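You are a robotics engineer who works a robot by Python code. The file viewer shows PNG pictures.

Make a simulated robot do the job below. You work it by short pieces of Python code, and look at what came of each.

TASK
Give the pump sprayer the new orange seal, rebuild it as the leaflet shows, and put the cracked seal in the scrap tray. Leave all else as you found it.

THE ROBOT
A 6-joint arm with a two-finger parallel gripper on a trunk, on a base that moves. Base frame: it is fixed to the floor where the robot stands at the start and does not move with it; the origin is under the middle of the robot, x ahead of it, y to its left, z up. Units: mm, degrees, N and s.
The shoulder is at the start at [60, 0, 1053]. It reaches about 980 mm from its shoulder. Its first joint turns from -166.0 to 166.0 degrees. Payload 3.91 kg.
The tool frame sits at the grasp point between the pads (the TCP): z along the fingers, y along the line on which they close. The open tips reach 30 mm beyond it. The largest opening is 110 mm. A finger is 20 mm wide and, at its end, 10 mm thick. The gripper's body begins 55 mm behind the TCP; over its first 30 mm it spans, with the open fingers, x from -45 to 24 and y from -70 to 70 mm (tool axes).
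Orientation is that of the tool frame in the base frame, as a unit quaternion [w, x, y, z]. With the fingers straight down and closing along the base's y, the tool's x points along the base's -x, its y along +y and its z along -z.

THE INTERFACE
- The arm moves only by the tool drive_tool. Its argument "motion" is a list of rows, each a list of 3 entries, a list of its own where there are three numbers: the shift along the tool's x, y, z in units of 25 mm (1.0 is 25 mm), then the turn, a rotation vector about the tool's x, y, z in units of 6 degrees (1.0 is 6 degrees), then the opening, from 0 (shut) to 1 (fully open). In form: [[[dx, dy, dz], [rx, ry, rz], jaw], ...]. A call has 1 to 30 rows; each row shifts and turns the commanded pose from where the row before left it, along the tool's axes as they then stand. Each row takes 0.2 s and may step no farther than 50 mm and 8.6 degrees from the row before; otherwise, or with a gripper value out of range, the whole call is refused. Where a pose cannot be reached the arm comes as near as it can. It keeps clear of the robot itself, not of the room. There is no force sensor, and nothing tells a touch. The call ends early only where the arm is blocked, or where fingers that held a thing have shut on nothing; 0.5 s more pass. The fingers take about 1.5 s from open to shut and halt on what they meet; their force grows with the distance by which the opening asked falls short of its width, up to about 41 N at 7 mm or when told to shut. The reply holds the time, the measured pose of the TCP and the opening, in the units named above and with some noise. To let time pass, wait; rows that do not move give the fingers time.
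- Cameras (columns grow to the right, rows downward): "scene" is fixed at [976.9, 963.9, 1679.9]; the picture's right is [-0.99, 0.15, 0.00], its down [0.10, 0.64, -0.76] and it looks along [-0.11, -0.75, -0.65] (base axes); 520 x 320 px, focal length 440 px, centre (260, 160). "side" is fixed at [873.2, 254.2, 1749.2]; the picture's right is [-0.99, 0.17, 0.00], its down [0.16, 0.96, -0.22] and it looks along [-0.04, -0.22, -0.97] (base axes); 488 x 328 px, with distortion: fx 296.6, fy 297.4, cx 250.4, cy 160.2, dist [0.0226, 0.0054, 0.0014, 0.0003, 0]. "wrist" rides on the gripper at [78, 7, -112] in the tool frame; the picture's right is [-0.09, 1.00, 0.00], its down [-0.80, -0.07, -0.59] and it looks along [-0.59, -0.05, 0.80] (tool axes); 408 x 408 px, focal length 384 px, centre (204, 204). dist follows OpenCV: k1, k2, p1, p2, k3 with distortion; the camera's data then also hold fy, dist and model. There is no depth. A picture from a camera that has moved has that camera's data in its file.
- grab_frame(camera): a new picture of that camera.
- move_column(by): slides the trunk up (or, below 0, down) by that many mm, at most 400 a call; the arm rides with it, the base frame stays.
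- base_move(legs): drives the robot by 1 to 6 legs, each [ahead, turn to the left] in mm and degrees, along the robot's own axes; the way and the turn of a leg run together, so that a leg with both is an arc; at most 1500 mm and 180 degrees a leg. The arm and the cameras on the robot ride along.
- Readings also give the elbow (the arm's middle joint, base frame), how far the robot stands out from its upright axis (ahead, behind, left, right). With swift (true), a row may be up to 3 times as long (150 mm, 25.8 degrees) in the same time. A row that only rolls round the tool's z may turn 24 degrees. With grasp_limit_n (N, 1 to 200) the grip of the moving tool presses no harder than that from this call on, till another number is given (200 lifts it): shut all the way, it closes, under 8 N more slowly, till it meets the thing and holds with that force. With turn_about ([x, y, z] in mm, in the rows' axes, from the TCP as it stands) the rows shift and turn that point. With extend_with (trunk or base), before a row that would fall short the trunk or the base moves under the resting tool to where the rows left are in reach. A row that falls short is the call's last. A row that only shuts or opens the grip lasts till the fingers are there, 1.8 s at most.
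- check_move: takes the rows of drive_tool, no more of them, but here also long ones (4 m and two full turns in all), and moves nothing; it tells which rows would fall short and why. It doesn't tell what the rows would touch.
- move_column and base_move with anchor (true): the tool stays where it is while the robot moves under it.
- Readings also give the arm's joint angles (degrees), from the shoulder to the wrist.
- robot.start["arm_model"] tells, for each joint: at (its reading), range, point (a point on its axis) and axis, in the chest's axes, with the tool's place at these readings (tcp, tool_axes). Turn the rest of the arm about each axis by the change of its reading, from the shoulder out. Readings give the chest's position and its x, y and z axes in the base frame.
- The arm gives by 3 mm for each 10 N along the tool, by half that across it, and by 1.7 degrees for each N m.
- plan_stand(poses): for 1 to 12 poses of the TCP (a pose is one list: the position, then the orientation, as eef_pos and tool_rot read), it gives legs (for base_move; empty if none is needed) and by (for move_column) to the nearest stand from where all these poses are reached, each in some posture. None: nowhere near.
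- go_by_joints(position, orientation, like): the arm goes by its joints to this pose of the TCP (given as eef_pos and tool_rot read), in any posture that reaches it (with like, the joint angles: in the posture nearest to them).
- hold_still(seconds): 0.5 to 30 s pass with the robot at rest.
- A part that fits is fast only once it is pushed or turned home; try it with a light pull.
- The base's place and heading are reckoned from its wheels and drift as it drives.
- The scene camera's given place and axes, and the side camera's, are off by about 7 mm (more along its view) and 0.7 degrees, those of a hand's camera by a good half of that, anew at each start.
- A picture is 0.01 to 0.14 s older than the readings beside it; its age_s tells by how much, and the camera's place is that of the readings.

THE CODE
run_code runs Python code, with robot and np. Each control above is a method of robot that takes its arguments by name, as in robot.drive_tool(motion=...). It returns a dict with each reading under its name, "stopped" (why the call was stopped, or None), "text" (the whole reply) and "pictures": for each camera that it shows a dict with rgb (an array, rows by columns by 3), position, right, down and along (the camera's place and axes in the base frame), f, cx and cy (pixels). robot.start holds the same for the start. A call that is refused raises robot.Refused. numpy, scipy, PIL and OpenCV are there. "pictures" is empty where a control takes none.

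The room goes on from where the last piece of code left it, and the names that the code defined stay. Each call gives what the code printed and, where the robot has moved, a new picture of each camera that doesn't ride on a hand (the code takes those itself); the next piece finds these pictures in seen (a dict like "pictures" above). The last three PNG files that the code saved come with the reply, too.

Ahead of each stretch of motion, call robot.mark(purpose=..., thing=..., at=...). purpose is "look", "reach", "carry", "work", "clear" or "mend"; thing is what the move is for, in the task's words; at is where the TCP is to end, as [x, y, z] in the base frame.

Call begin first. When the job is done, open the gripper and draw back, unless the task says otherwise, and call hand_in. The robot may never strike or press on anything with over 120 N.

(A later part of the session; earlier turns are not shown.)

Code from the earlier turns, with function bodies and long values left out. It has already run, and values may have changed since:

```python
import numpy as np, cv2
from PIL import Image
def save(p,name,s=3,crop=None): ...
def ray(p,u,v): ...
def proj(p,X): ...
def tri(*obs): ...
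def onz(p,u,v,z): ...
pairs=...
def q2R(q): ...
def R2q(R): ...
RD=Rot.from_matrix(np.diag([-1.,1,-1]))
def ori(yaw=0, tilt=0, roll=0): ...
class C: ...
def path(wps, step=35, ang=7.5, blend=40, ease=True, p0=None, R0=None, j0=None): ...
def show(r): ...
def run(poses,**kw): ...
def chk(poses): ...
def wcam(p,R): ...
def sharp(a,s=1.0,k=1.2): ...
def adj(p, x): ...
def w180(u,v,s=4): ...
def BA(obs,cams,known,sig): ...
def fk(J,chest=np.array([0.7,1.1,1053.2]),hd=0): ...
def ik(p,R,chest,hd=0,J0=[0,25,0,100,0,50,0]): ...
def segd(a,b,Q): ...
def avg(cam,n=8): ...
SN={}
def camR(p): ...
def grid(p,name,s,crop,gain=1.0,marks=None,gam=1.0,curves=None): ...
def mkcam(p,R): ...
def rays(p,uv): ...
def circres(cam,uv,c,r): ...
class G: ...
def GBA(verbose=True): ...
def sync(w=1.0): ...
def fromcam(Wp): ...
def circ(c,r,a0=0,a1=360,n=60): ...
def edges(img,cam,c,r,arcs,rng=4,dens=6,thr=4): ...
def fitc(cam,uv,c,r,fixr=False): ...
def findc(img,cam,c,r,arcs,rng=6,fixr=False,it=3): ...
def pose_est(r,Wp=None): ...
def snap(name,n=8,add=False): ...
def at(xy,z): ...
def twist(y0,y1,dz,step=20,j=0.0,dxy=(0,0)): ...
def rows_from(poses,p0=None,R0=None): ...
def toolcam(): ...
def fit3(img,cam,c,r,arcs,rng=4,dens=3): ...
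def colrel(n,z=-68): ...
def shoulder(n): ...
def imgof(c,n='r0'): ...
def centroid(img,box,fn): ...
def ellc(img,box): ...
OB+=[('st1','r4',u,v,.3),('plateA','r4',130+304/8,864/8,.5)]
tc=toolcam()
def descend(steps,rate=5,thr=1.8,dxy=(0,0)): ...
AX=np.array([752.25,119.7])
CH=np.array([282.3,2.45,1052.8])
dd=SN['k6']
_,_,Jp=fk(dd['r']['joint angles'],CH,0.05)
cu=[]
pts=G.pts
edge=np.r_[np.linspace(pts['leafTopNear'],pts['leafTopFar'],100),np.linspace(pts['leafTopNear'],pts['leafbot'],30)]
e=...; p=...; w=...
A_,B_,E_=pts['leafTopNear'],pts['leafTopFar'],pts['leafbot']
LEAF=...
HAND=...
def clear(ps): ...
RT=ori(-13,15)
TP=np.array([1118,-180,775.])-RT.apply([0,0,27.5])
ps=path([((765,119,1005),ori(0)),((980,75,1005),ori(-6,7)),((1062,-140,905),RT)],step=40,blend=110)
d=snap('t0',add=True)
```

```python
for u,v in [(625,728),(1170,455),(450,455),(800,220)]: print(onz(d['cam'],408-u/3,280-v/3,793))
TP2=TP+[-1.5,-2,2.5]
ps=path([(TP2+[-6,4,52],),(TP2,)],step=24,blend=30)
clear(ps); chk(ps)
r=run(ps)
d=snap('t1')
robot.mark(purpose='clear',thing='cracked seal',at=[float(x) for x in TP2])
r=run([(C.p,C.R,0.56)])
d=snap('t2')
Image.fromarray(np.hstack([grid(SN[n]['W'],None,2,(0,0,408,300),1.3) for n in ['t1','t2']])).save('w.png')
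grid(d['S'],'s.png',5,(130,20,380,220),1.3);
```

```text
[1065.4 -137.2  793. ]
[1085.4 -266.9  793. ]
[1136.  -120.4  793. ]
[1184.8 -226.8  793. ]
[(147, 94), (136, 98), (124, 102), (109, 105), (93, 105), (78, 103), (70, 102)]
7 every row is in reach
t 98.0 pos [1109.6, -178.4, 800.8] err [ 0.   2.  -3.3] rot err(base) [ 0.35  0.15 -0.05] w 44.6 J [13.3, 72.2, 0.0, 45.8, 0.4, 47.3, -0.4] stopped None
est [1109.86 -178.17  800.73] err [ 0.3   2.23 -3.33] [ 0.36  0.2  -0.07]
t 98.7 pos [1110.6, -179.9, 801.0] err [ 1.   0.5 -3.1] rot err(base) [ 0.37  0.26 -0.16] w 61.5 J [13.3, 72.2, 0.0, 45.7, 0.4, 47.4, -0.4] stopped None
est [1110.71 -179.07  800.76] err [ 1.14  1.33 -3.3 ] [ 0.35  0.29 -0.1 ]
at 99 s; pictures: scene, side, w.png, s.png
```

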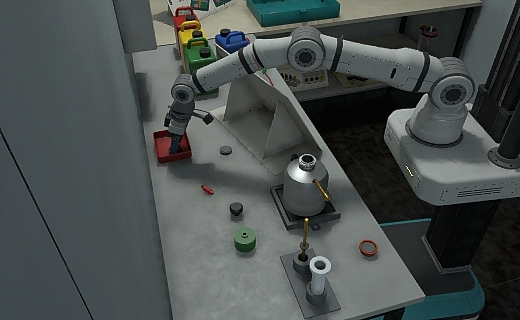

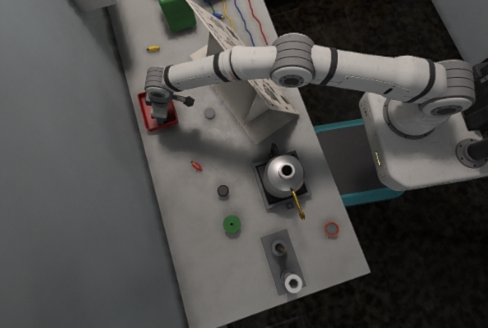

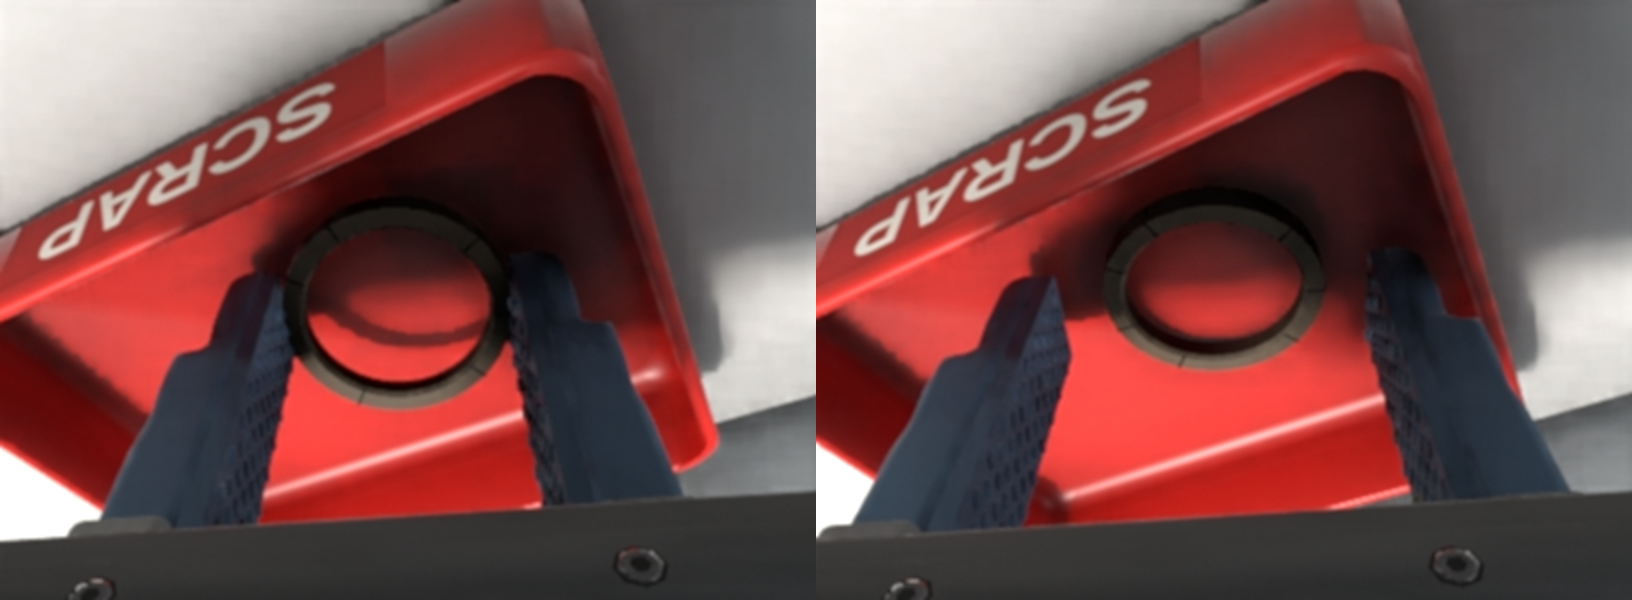

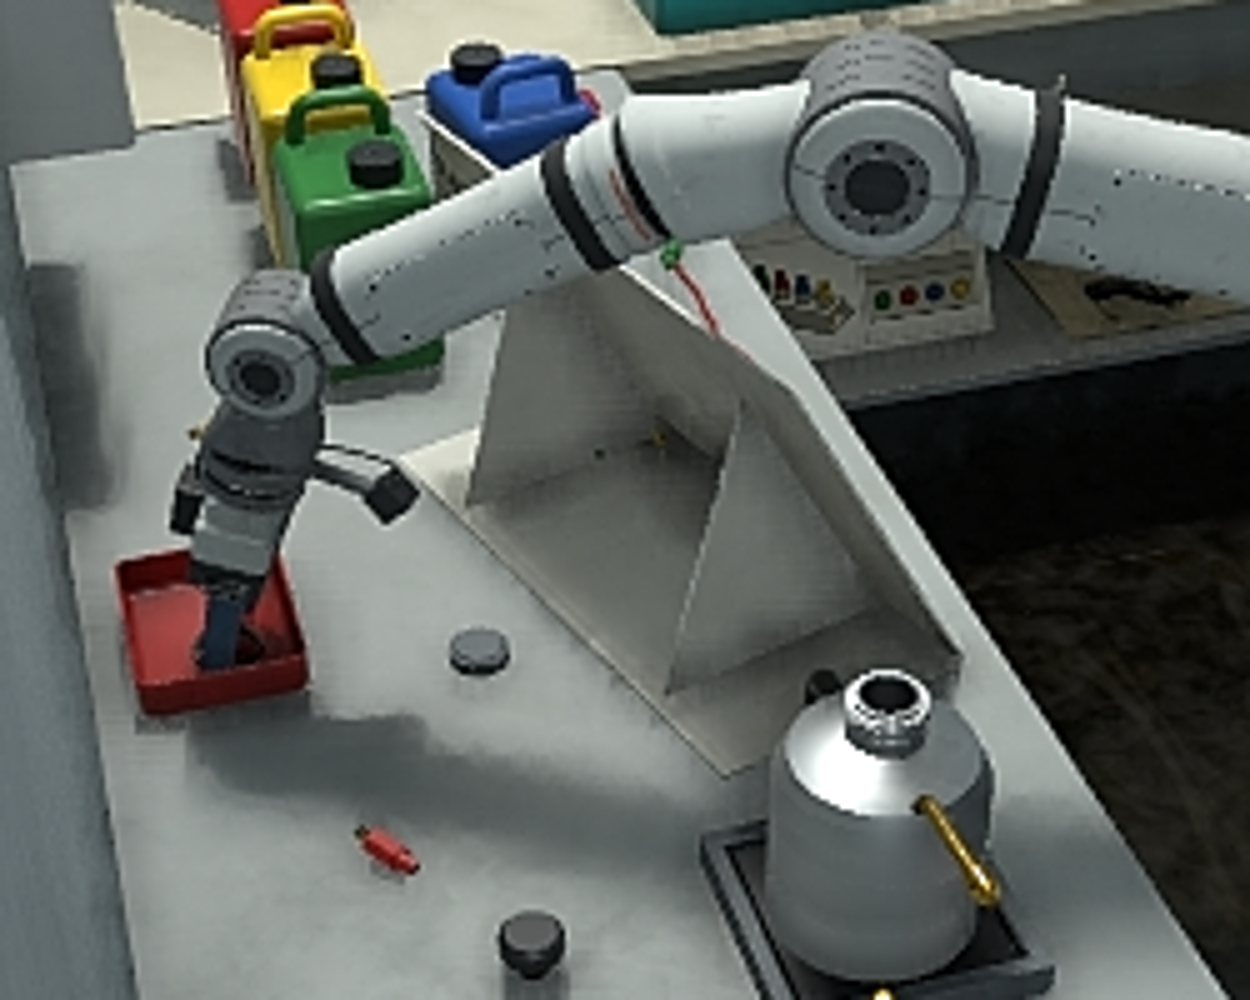

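```python
RG=np.array([623.8,300.7])
ps=path([((1092,-172,905),RT),((980,75,1015),ori(-6,7)),(at(RG,1015),ori(0)),(at(RG,822),)],step=44,blend=75)
clear(ps); chk(ps)
print([p.round().tolist() for p,_,_ in ps[10:]])
robot.mark(purpose='reach',thing='new orange seal',at=list(at(RG,800)))
r=run(ps)
d=snap('n0',add=True)
grid(d['W'],'w.png',6,(90,30,310,220),1.3);
```

```text
[(87, 103), (119, 104), (150, 107), (173, 111), (191, 116), (208, 120), (223, 124), (239, 132), (253, 142), (264, 142), (269, 127), (273, 120), (282, 128), (296, 148), (315, 170), (337, 191), (364, 219), (388, 248), (395, 268), (384, 273), (373, 272), (366, 272), (363, 273)]
23 every row is in reach
[[912.0, 118.0, 1015.0], [875.0, 142.0, 1015.0], [838.0, 165.0, 1015.0], [800.0, 189.0, 1015.0], [763.0, 212.0, 1015.0], [726.0, 236.0, 1015.0], [689.0, 259.0, 1015.0], [653.0, 282.0, 1007.0], [629.0, 298.0, 975.0], [624.0, 301.0, 932.0], [624.0, 301.0, 888.0], [624.0, 301.0, 844.0], [624.0, 301.0, 822.0]]
t 103.8 pos [625.4, 301.6, 822.6] err [1.6 0.9 0.6] rot err(base) [ 0.11  0.11 -0.11] w 61.5 J [-46.7, 33.8, 0.0, 127.0, 0.5, 19.2, 46.2] stopped None
est [623.96 301.94 822.48] err [0.16 1.24 0.48] [ 0.11  0.17 -0.01]
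at 104 s; pictures: scene, side, w.png
```

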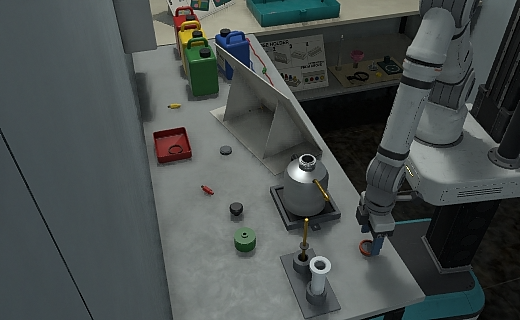

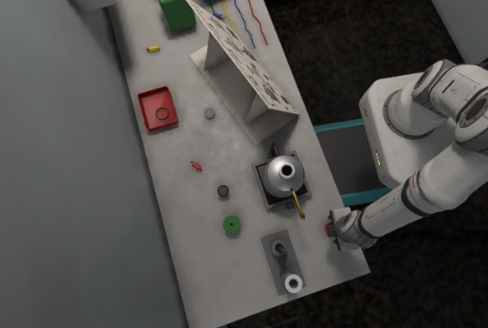

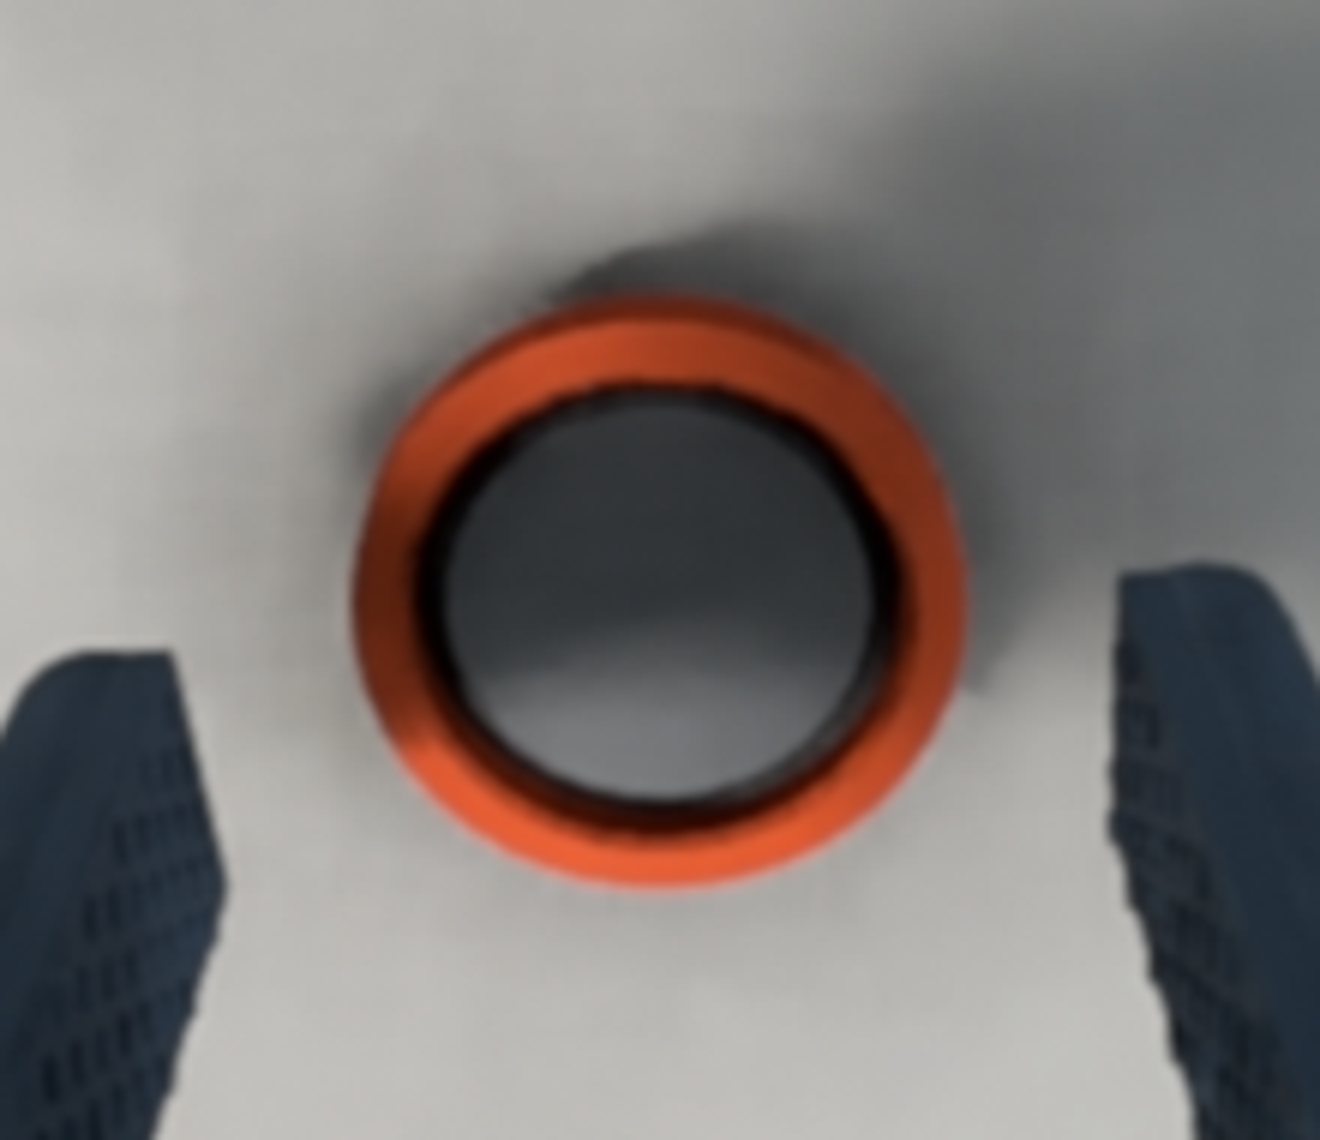

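```python
def gray3(img): 
    g=img@np.array([.299,.587,.114]); return np.stack([g]*3,-1)
img=gray3(d['W']['rgb'])
a=fit3(img,d['cam'],at(RG+[0,1],775),22.7,[(-85,85)],3); print(a[:2])
a=fit3(img,d['cam'],a[0],22.7,[(-85,85),(150,210)],1.5); print(a[:2])
print(findc(img,d['cam'],at(a[0],775),22.7,[(-85,85),(150,210)],1.5,it=1)[:3])
u,v=proj(d['cam'],a[0]+[0,0,-3])[0]
print(tri((d['cam'],u,v),*[(G.cs[c],u_,v_) for k,c,u_,v_,s in OB if k=='ring']))
print('old seal in hand',fit3(gray3(SN['s2']['W']['rgb']),tc,[0,0,-24.7],22.7,[(-60,60),(150,210)],1.5)[:2],fit3(gray3(SN['t0']['W']['rgb']),tc,[0,0,-24.7],22.7,[(-60,60),(150,210)],1.5)[:2])
grid(d['W'],'w.png',9,(135,65,265,190),1.3,curves=[proj(d['cam'],circ(a[0]+[0,0,dz],22.7)) for dz in (0,-6)]);
```

```text
(array([623.96150511, 302.15878425, 775.79084467]), np.float64(0.06791703105166214))
(array([623.96515551, 302.15075049, 775.78574744]), np.float64(0.06989761336528892))
(array([624.34496148, 302.1069622 , 775.        ]), np.float64(22.812058400661982), np.float64(0.10166201094439914))
(array([623.6, 301.1, 772.7]), [1.1, 0.7, 0.4, 0.4])
old seal in hand (array([ 1.23191311e-01, -1.03600984e-02, -2.46856888e+01]), np.float64(0.07272885250902036)) (array([ -0.22850616,   0.06141959, -23.81906438]), np.float64(0.311288789307675))
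at 104 s; pictures: w.png
```

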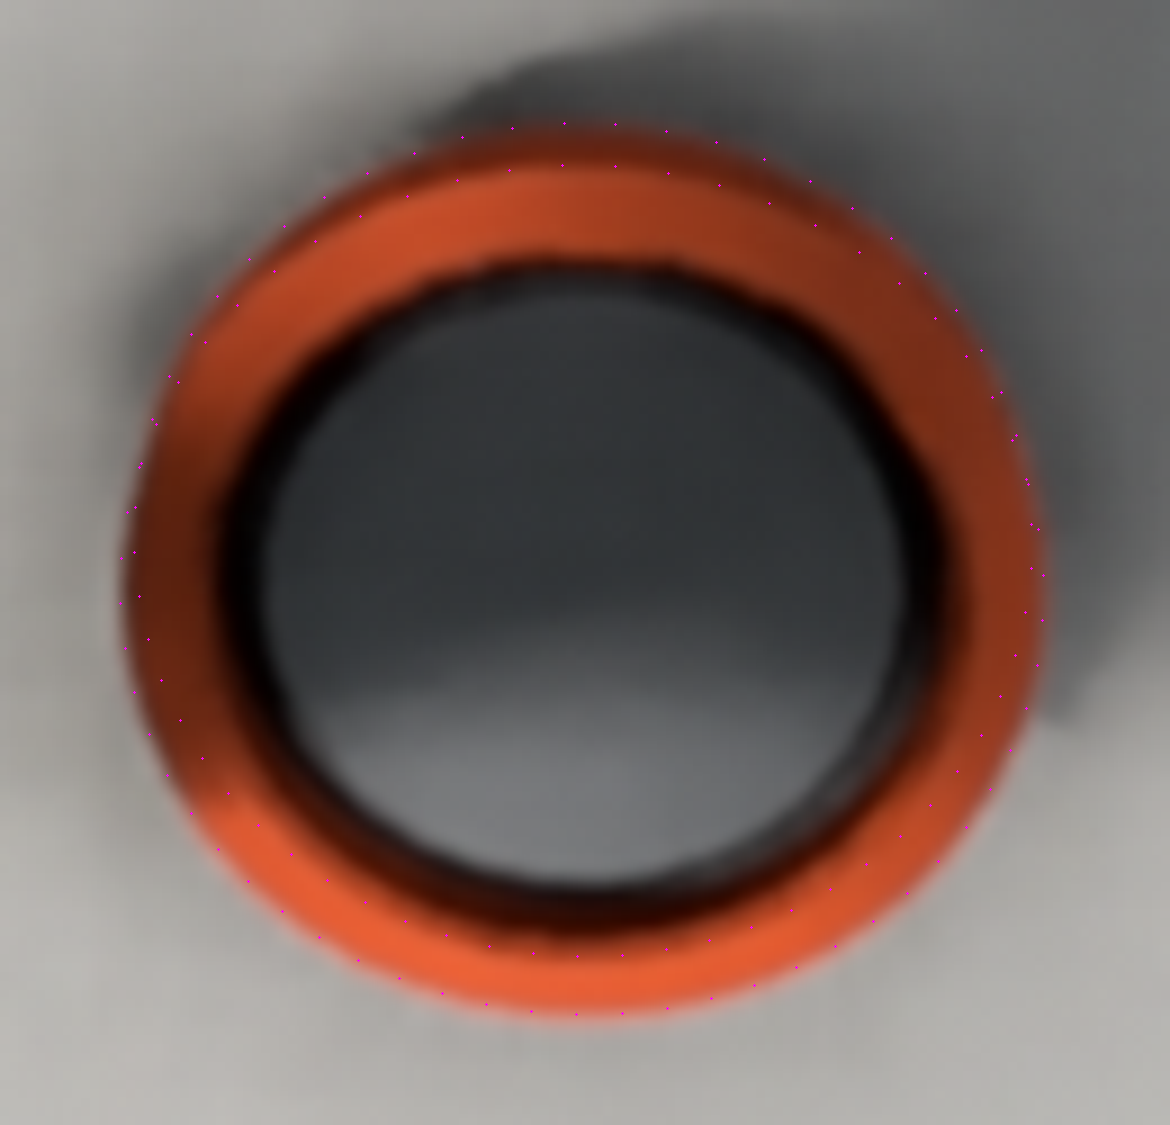

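```python
r=run(path([(C.p+[0,0.2,-22.2],C.R,0.5)],step=9))
d=snap('n1',add=True)
a=fit3(gray3(d['W']['rgb']),tc,np.array([624,302.15,775.8])-d['mp'],22.7,[(-70,70),(150,210)],2); print(a[:2])
if abs(a[0][2]+24.5)<1.0 and abs(a[0][0])<1.5 and abs(a[0][1])<1.3:
    r=run([(C.p,C.R,0.0)])
    d=snap('n2'); print(fit3(gray3(d['W']['rgb']),tc,[a[0][0],0,a[0][2]],22.7,[(-60,60),(150,210)],2)[:2])
grid(d['W'],'w.png',4,(90,30,310,230),1.3);
```

```text
t 105.0 pos [624.8, 301.3, 801.1] err [1.  0.4 1.3] rot err(base) [ 0.11  0.11 -0.11] w 56.0 J [-46.7, 36.9, 0.0, 126.6, 0.6, 16.4, 46.1] stopped None
est [623.91 302.13 800.86] err [0.11 1.23 1.06] [ 0.13  0.11 -0.03]
(array([  0.07998412,   0.07242422, -25.33378025]), np.float64(0.07261529197358689))
t 106.1 pos [624.4, 301.0, 801.3] err [0.6 0.1 1.5] rot err(base) [ 0.11  0.11 -0.11] w 44.9 J [-46.7, 36.9, 0.0, 126.8, 0.7, 16.4, 46.1] stopped None
est [623.17 301.45 800.86] err [-0.63  0.55  1.06] [ 0.09  0.17 -0.06]
(array([  0.73336668,   0.08566561, -24.56673772]), np.float64(0.10448431114882312))
at 106 s; pictures: scene, side, w.png
```

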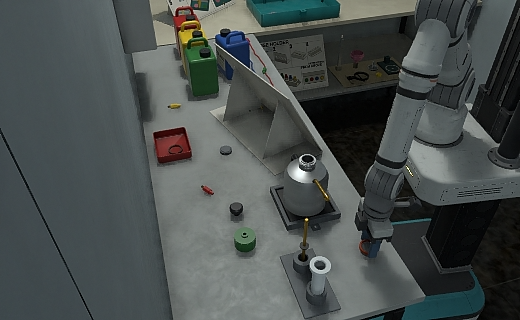

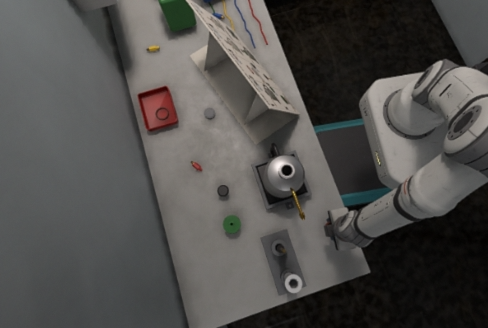

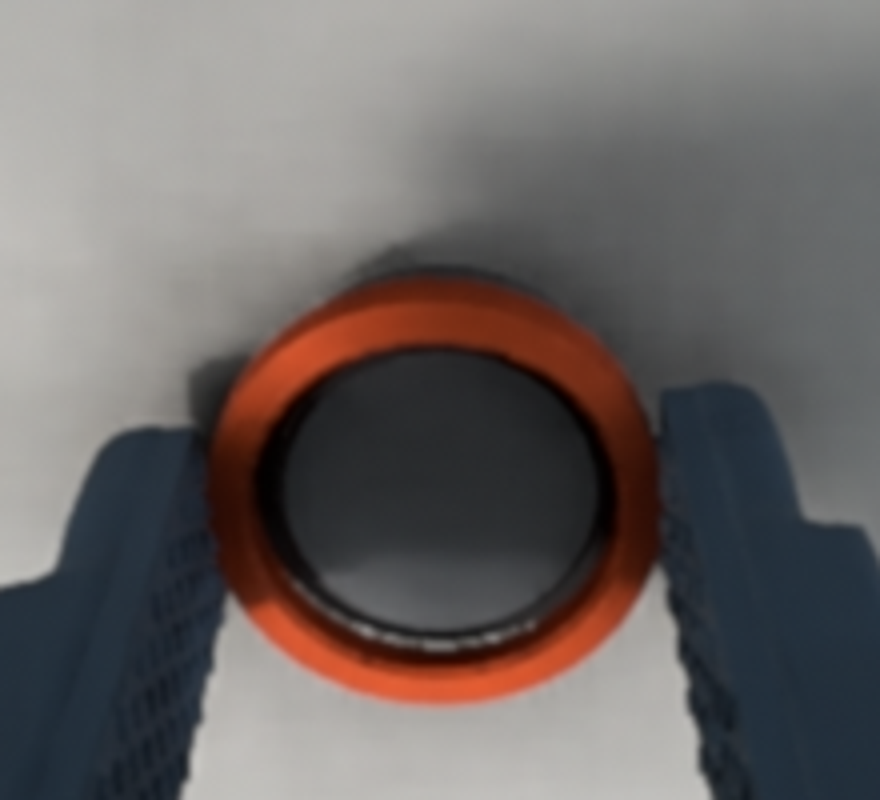

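```python
ps=path([(C.p+[0,0,12],)],step=6,ease=False)
tgt=AX+[-0.6,-0.3]
ps+=path([(at(C.p,1008),ori(0)),(at(tgt,1008),),(at(tgt,974),)],step=40,blend=60,p0=ps[-1][0])
print([p.round().tolist() for p,_,_ in ps])
robot.mark(purpose='carry',thing='new orange seal',at=list(at(AX,960)))
r=run(ps)
d=snap('n3',add=True)
def rel(n):
    dd=SN[n]; img=gray3(dd['W']['rgb'])
    s=findc(img,tc,at(AX-dd['mp'][:2],895.5-dd['mp'][2]),51.3,[(100,150),(210,260)],3,fixr=True)
    s3=fit3(img,tc,s[0],51.3,[(100,150),(210,260)],2)
    a=fit3(img,tc,[0.4,0,-24.6],22.7,[(-60,60),(150,210)],1.5)
    print(n,'shoulder',s[0].round(2),round(s[2],2),s3[0].round(2),'base',(dd['mp']+(dd['mR']*RD.inv()).apply(s[0])).round(2),'seal',a[0].round(2),round(a[1],2))
for n in ['s0','s1','s2','n3']: rel(n)
Image.fromarray(np.hstack([grid(SN[n]['W'],None,4,(100,30,300,230),1.3) for n in ['s2','n3']])).save('w.png')
grid(d['S'],'s.png',14,(285,130,335,185),1.4);
```

```text
[[624.0, 301.0, 806.0], [624.0, 301.0, 812.0], [624.0, 301.0, 831.0], [624.0, 301.0, 870.0], [624.0, 301.0, 908.0], [624.0, 301.0, 946.0], [628.0, 294.0, 984.0], [646.0, 270.0, 1006.0], [668.0, 238.0, 1008.0], [690.0, 207.0, 1008.0], [712.0, 175.0, 1008.0], [734.0, 144.0, 1008.0], [752.0, 119.0, 993.0], [752.0, 119.0, 974.0]]
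t 109.3 pos [752.6, 119.7, 975.3] err [1.  0.3 1.3] rot err(base) [ 0.11  0.11 -0.11] w 44.9 J [-16.0, 16.2, 0.0, 121.1, 0.2, 42.8, 15.9] stopped None
est [751.77 119.93 975.3 ] err [0.12 0.53 1.3 ] [ 0.11  0.11 -0.06]
s0 shoulder [  1.9   -0.93 -63.75] 0.43 [  1.95  -0.96 -63.51] base [752.54 119.98 895.5 ] seal [ -3.4   -0.56 -17.33] 0.29
s1 shoulder [  0.38  -0.71 -64.71] 0.07 [  0.42  -0.75 -64.63] base [752.   120.07 895.5 ] seal [ 1.000e-01 -2.000e-02 -2.457e+01] 0.13
s2 shoulder [  0.36   0.15 -80.89] 0.11 [  0.38   0.12 -80.93] base [752.01 119.55 895.5 ] seal [ 1.200e-01 -1.000e-02 -2.469e+01] 0.07
n3 shoulder [  0.51  -0.41 -79.8 ] 0.51 [  0.55  -0.45 -79.48] base [752.12 119.67 895.5 ] seal [  0.65   0.1  -24.4 ] 0.11
at 109 s; pictures: scene, side, w.png, s.png
```

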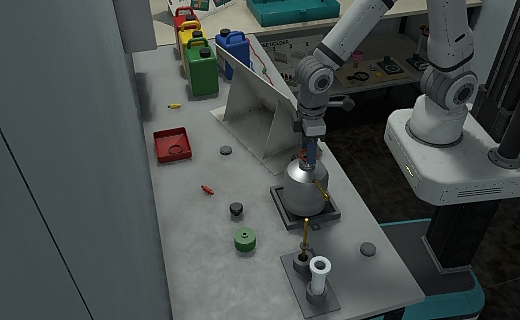

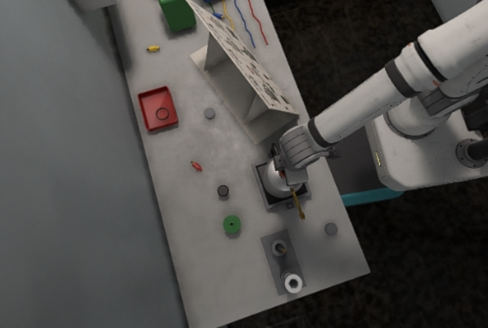

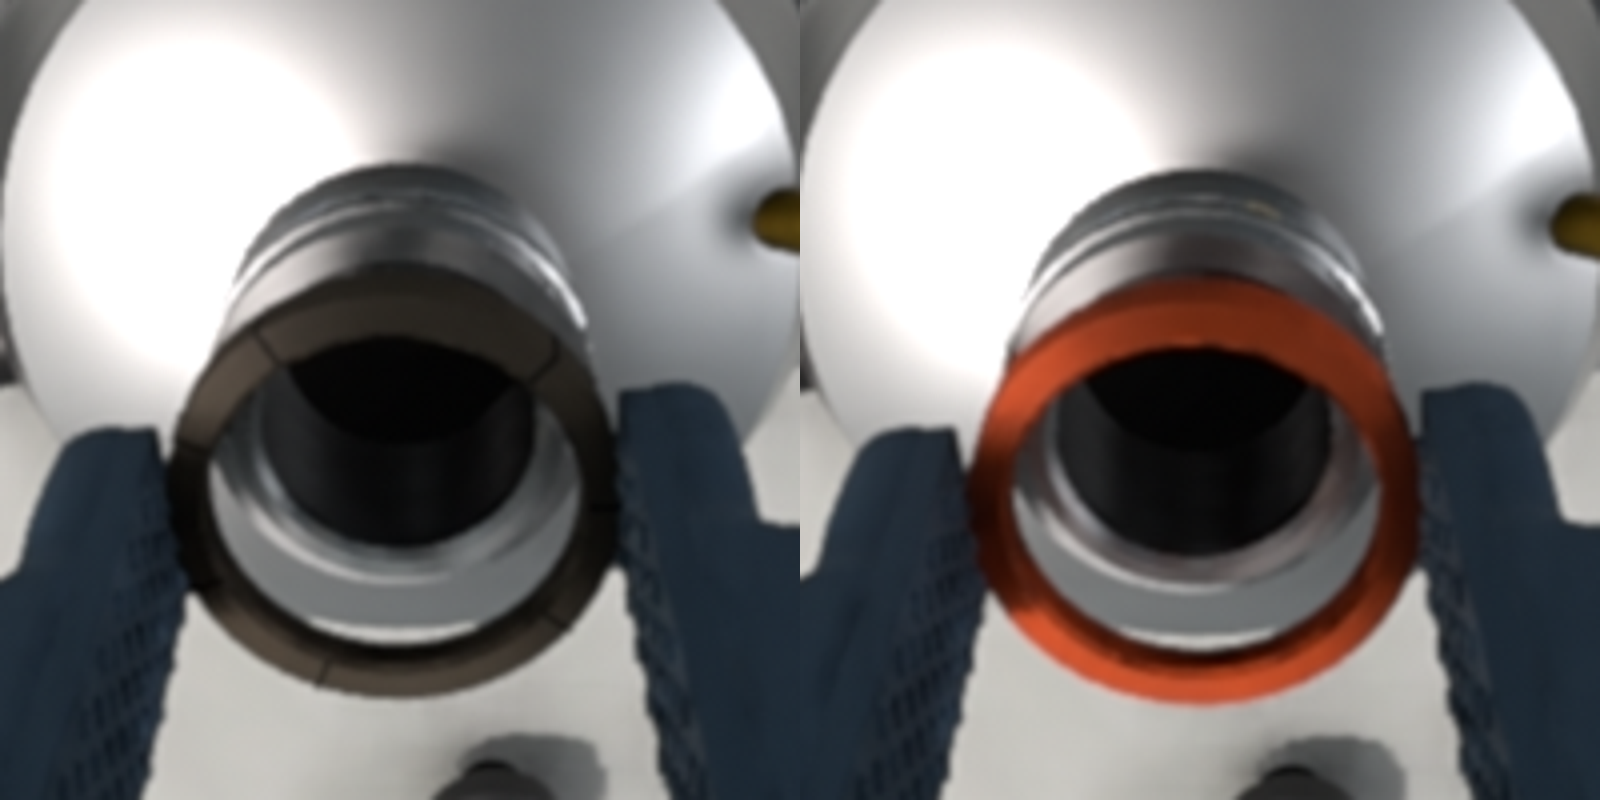

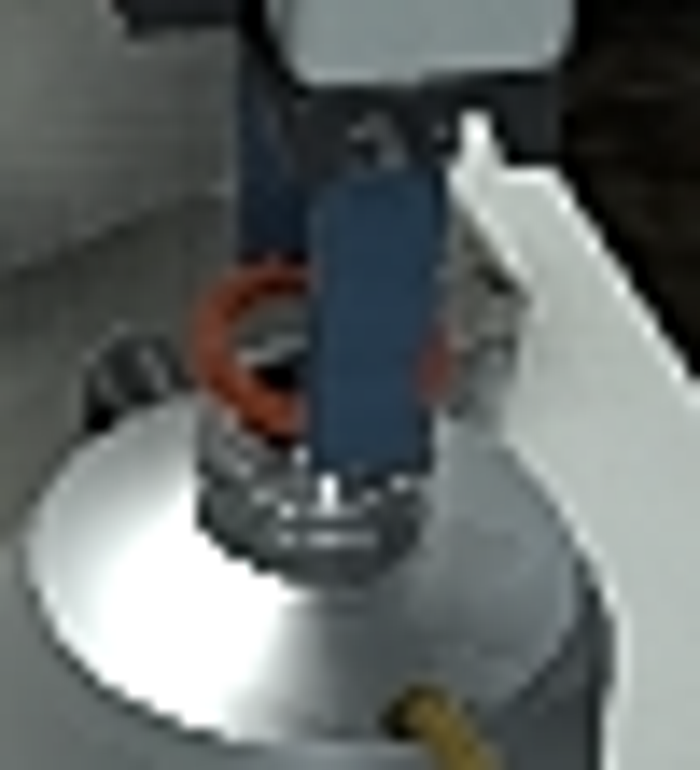

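```python
ps=[(C.p+[-0.3,-0.4,-5],C.R,0.0)]
ps+=path([(C.p+[-0.3,-0.4,-17],)],step=3,ease=False,p0=ps[-1][0])
r=run(ps)
d=snap('n4'); rel('n4')
Image.fromarray(np.hstack([grid(SN[n]['W'],None,4,(100,30,300,230),1.3) for n in ['s1','n4']])).save('w.png')
```

```text
t 110.5 pos [752.7, 119.6, 960.9] err [1.4 0.6 3.9] rot err(base) [ 0.    0.   -0.11] w 44.9 J [-16.1, 17.8, 0.0, 121.8, 0.0, 40.4, 16.2] stopped None
est [751.77 120.48 960.31] err [0.42 1.48 3.31] [-0.01  0.04 -0.09]
n4 shoulder [  0.69  -0.29 -64.81] 0.56 [  0.72  -0.37 -64.79] base [752.42 120.18 895.5 ] seal [  0.66   0.08 -24.37] 0.13
at 111 s; pictures: scene, side, w.png
```

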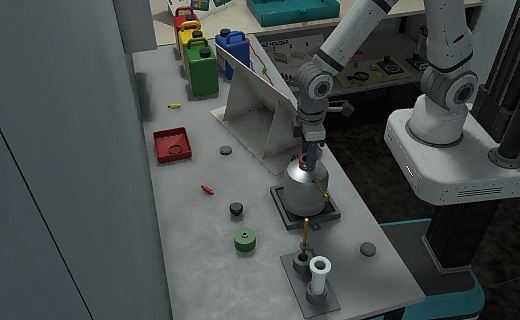

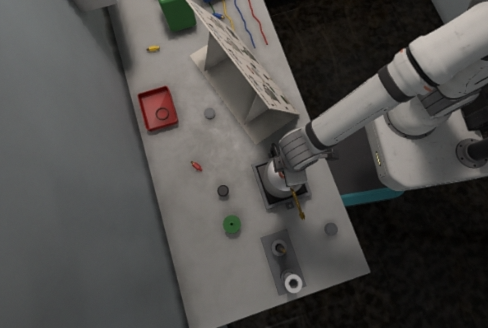

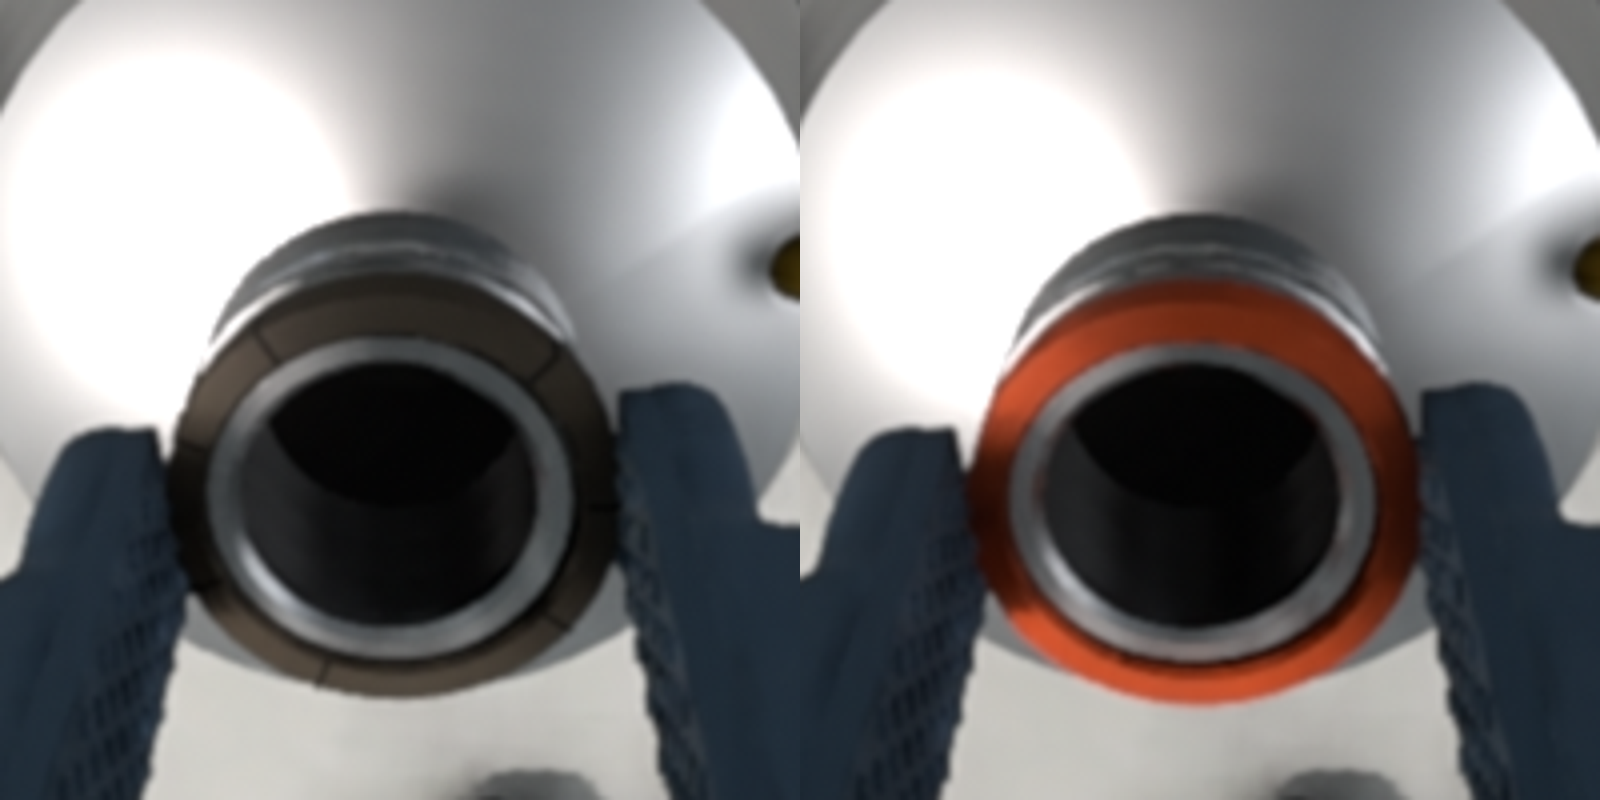

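```python
robot.mark(purpose='work',thing='new orange seal',at=list(at(AX,960)))
r=run([(C.p+[0,0,-2],C.R,0.0)])
d=snap('n5'); rel('n5')
robot.mark(purpose='clear',thing='new orange seal',at=list(at(AX,960)))
p=C.p+[0.2,0.4,3.5]
r=run([(p,C.R,0.0),(p,C.R,0.56)])
d=snap('n6'); rel('n6')
Image.fromarray(np.hstack([grid(SN[n]['W'],None,4,(100,30,300,230),1.3) for n in ['s0','n6']])).save('w.png')
```

```text
t 110.9 pos [752.6, 119.7, 960.8] err [1.2 0.7 5.8] rot err(base) [-0.23 -0.23 -0.11] w 44.9 J [-16.2, 17.8, 0.0, 121.8, -0.4, 40.3, 16.5] stopped None
est [752.09 119.91 960.11] err [0.74 0.91 5.11] [-0.23 -0.14 -0.06]
n5 shoulder [  0.63  -0.19 -64.61] 0.44 [  0.66  -0.26 -64.76] base [752.87 119.46 895.5 ] seal [  0.63   0.08 -24.33] 0.16
t 111.8 pos [752.1, 119.4, 958.3] err [ 0.5  0.  -0.2] rot err(base) [ 0.34 -0.11 -0.11] w 61.8 J [-16.0, 17.9, 0.0, 122.1, 0.2, 39.8, 15.8] stopped None
est [751.93 120.1  957.68] err [ 0.38  0.7  -0.82] [ 0.23 -0.07 -0.02]
n6 shoulder [  0.72  -0.4  -62.18] 0.18 [  0.75  -0.47 -62.38] base [752.72 119.95 895.5 ] seal [ -3.38   0.36 -16.92] 0.24
at 112 s; pictures: scene, side, w.png
```

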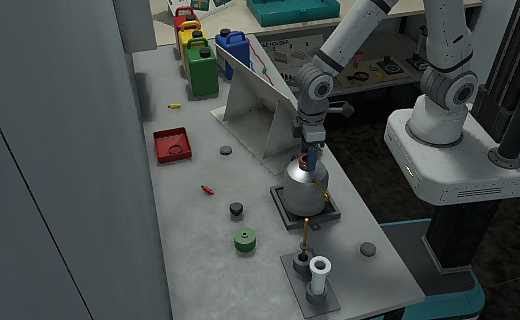

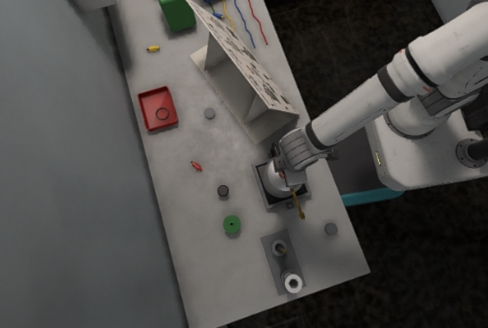

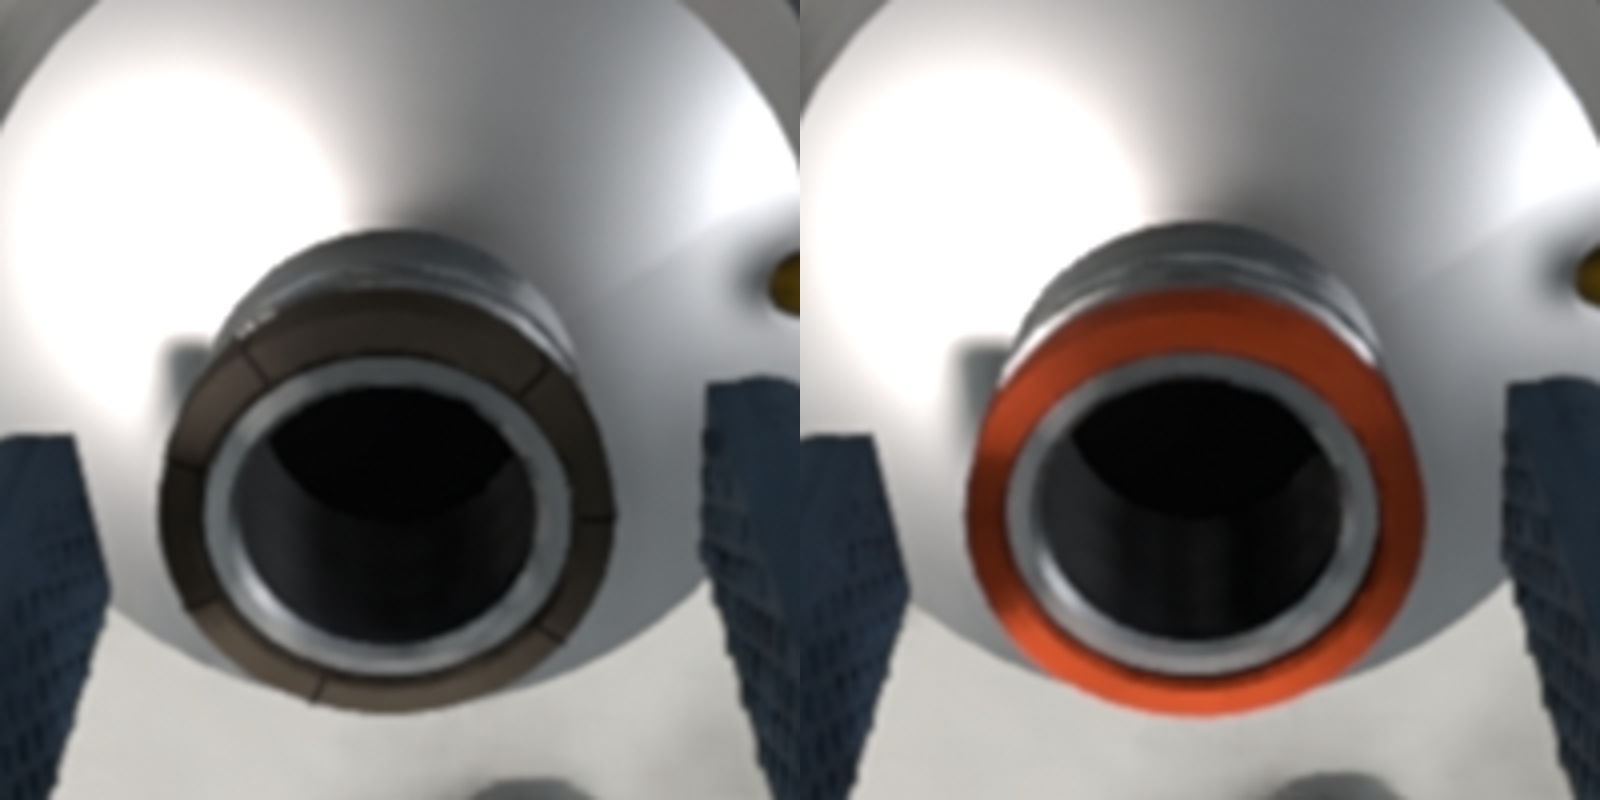

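```python
def flange(n,c0,cam=None,arcs=[(-70,70),(150,210)],rng=2.5):
    return fit3(gray3(SN[n]['W']['rgb']),cam or SN[n]['cam'],c0,22.7,arcs,rng)
b=flange('b5',SN['b5']['mp']+[0,0,-20.5]); print(b[:2]); BF=b[0]
tg=at(BF[:2]+[0.6,0],911.5)
ps=path([(at(C.p,1010),ori(0),0.56),(at(tg,1010),),(at(tg,926),)],step=36,blend=30)
ps+=path([(tg,)],step=8,ease=False,p0=ps[-1][0],j0=0.56)
robot.mark(purpose='reach',thing='pump barrel',at=list(tg))
r=run(ps)
d=snap('b6',add=True)
b=flange('b6',BF-d['mp'],tc); print(b[:2])
grid(d['W'],'w.png',3,(60,0,350,260),1.1,curves=[b[2]]);
```

```text
(array([789.70345313, 418.36755741, 887.56901107]), np.float64(0.07935067561599335))
t 115.4 pos [791.2, 417.6, 911.2] err [ 0.9 -0.8 -0.3] rot err(base) [ 0.34 -0.11 -0.11] w 61.8 J [-42.8, 43.0, 0.0, 86.1, 0.1, 50.7, 42.8] stopped None
est [790.83 418.05 910.87] err [ 0.52 -0.32 -0.63] [ 0.22 -0.1  -0.08]
(array([ -1.49986329,   0.15975547, -23.09284808]), np.float64(0.09284523790453209))
at 115 s; pictures: scene, side, w.png
```

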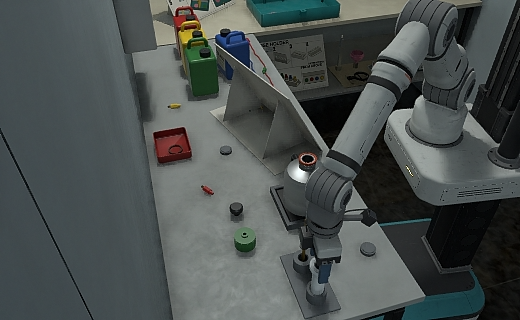

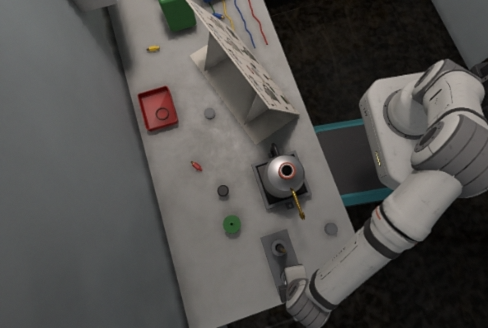

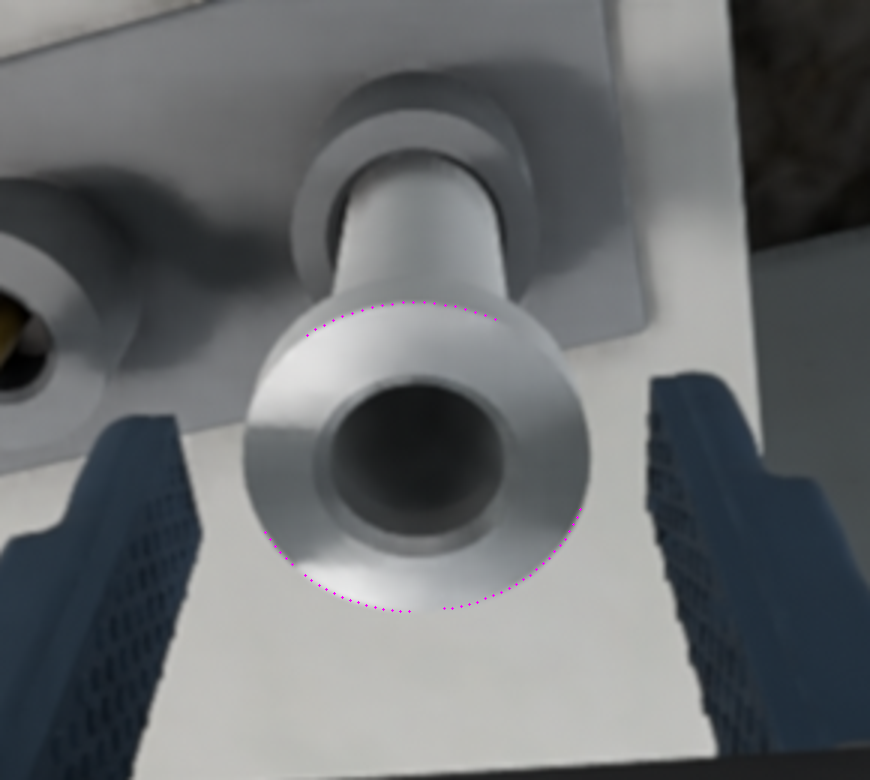

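```python
p=C.p+[-1.3,0,-0.5]
r=run([(p,C.R,0.48),(p,C.R,0.0)])
d=snap('b7'); b=flange('b7',[0,0,-22.7],tc,[(-55,55),(150,210)]); print(b[:2])
assert 42<r['width']<46
AX=np.array([752.3,119.8]); tgt=AX+[-0.5,-0.3]
ps=path([(C.p+[0,0,40],)],step=10,ease=False)
ps+=path([(at(C.p,1114),ori(0)),(at(tgt,1114),),(at(tgt,1090),)],step=36,blend=45,p0=ps[-1][0])
print([p.round().tolist() for p,_,_ in ps])
robot.mark(purpose='carry',thing='pump barrel',at=list(at(AX,967)))
r=run(ps)
d=snap('b8',add=True)
bf=findc(d['W']['rgb'],d['cam'],d['mp']+[0,0,-141],14.92,[(115,245)],2.5,fixr=True); print('foot',bf[:3])
so=findc(gray3(d['W']['rgb']),d['cam'],at(AX,895.5),51.3,[(95,135),(225,275)],3,fixr=True); print('shoulder',so[:3])
se=findc(gray3(d['W']['rgb']),d['cam'],at(AX,935.4),22.7,[(60,100),(255,305)],2,fixr=True); print('seal',se[:3])
print(flange('b8',[0,0,-22.7],tc,[(-55,55),(150,210)])[:2])
grid(d['W'],'w.png',8,(130,0,280,130),1.2,curves=[bf[3],so[3],se[3]]);
grid(d['S'],'s.png',16,(290,110,335,180),1.4,curves=[proj(G.cs['S'],circ(bf[0],14.9,0,180,20))]);
```

```text
t 116.6 pos [790.5, 417.9, 910.0] err [ 1.5 -0.5 -1. ] rot err(base) [ 0.23 -0.11 -0.11] w 43.9 J [-42.9, 43.0, 0.0, 86.1, 0.1, 50.7, 42.9] stopped None
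est [790.62 418.79 910.23] err [ 1.62  0.43 -0.77] [ 0.21 -0.05 -0.06]
(array([ -0.62832976,  -0.28480219, -22.75154579]), np.float64(0.06189512745536753))
[[789.0, 418.0, 921.0], [789.0, 418.0, 931.0], [789.0, 418.0, 941.0], [789.0, 418.0, 951.0], [789.0, 418.0, 969.0], [789.0, 418.0, 1005.0], [789.0, 418.0, 1041.0], [789.0, 418.0, 1077.0], [787.0, 402.0, 1107.0], [783.0, 367.0, 1114.0], [778.0, 332.0, 1114.0], [774.0, 296.0, 1114.0], [769.0, 260.0, 1114.0], [765.0, 225.0, 1114.0], [760.0, 189.0, 1114.0], [756.0, 154.0, 1114.0], [752.0, 120.0, 1108.0], [752.0, 120.0, 1090.0]]
t 120.8 pos [752.8, 120.5, 1089.3] err [ 1.   1.  -0.7] rot err(base) [ 0.23 -0.11 -0.11] w 43.9 J [-16.0, 7.2, 0.0, 112.6, 0.1, 60.0, 16.0] stopped None
est [ 753.08  120.37 1088.89] err [ 1.28  0.87 -1.11] [ 0.21 -0.12 -0.05]
foot (array([751.45641024, 120.34449225, 947.88701807]), np.float64(14.92), np.float64(0.8820679661336227))
shoulder (array([751.718059  , 119.77999422, 895.5       ]), np.float64(51.3), np.float64(0.2391651731979215))
seal (array([752.71891788, 120.19328927, 935.4       ]), np.float64(22.7), np.float64(0.18245031380925852))
(array([ -0.62824095,  -0.26763683, -22.70613346]), np.float64(0.06978628909719137))
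at 121 s; pictures: scene, side, w.png, s.png
```

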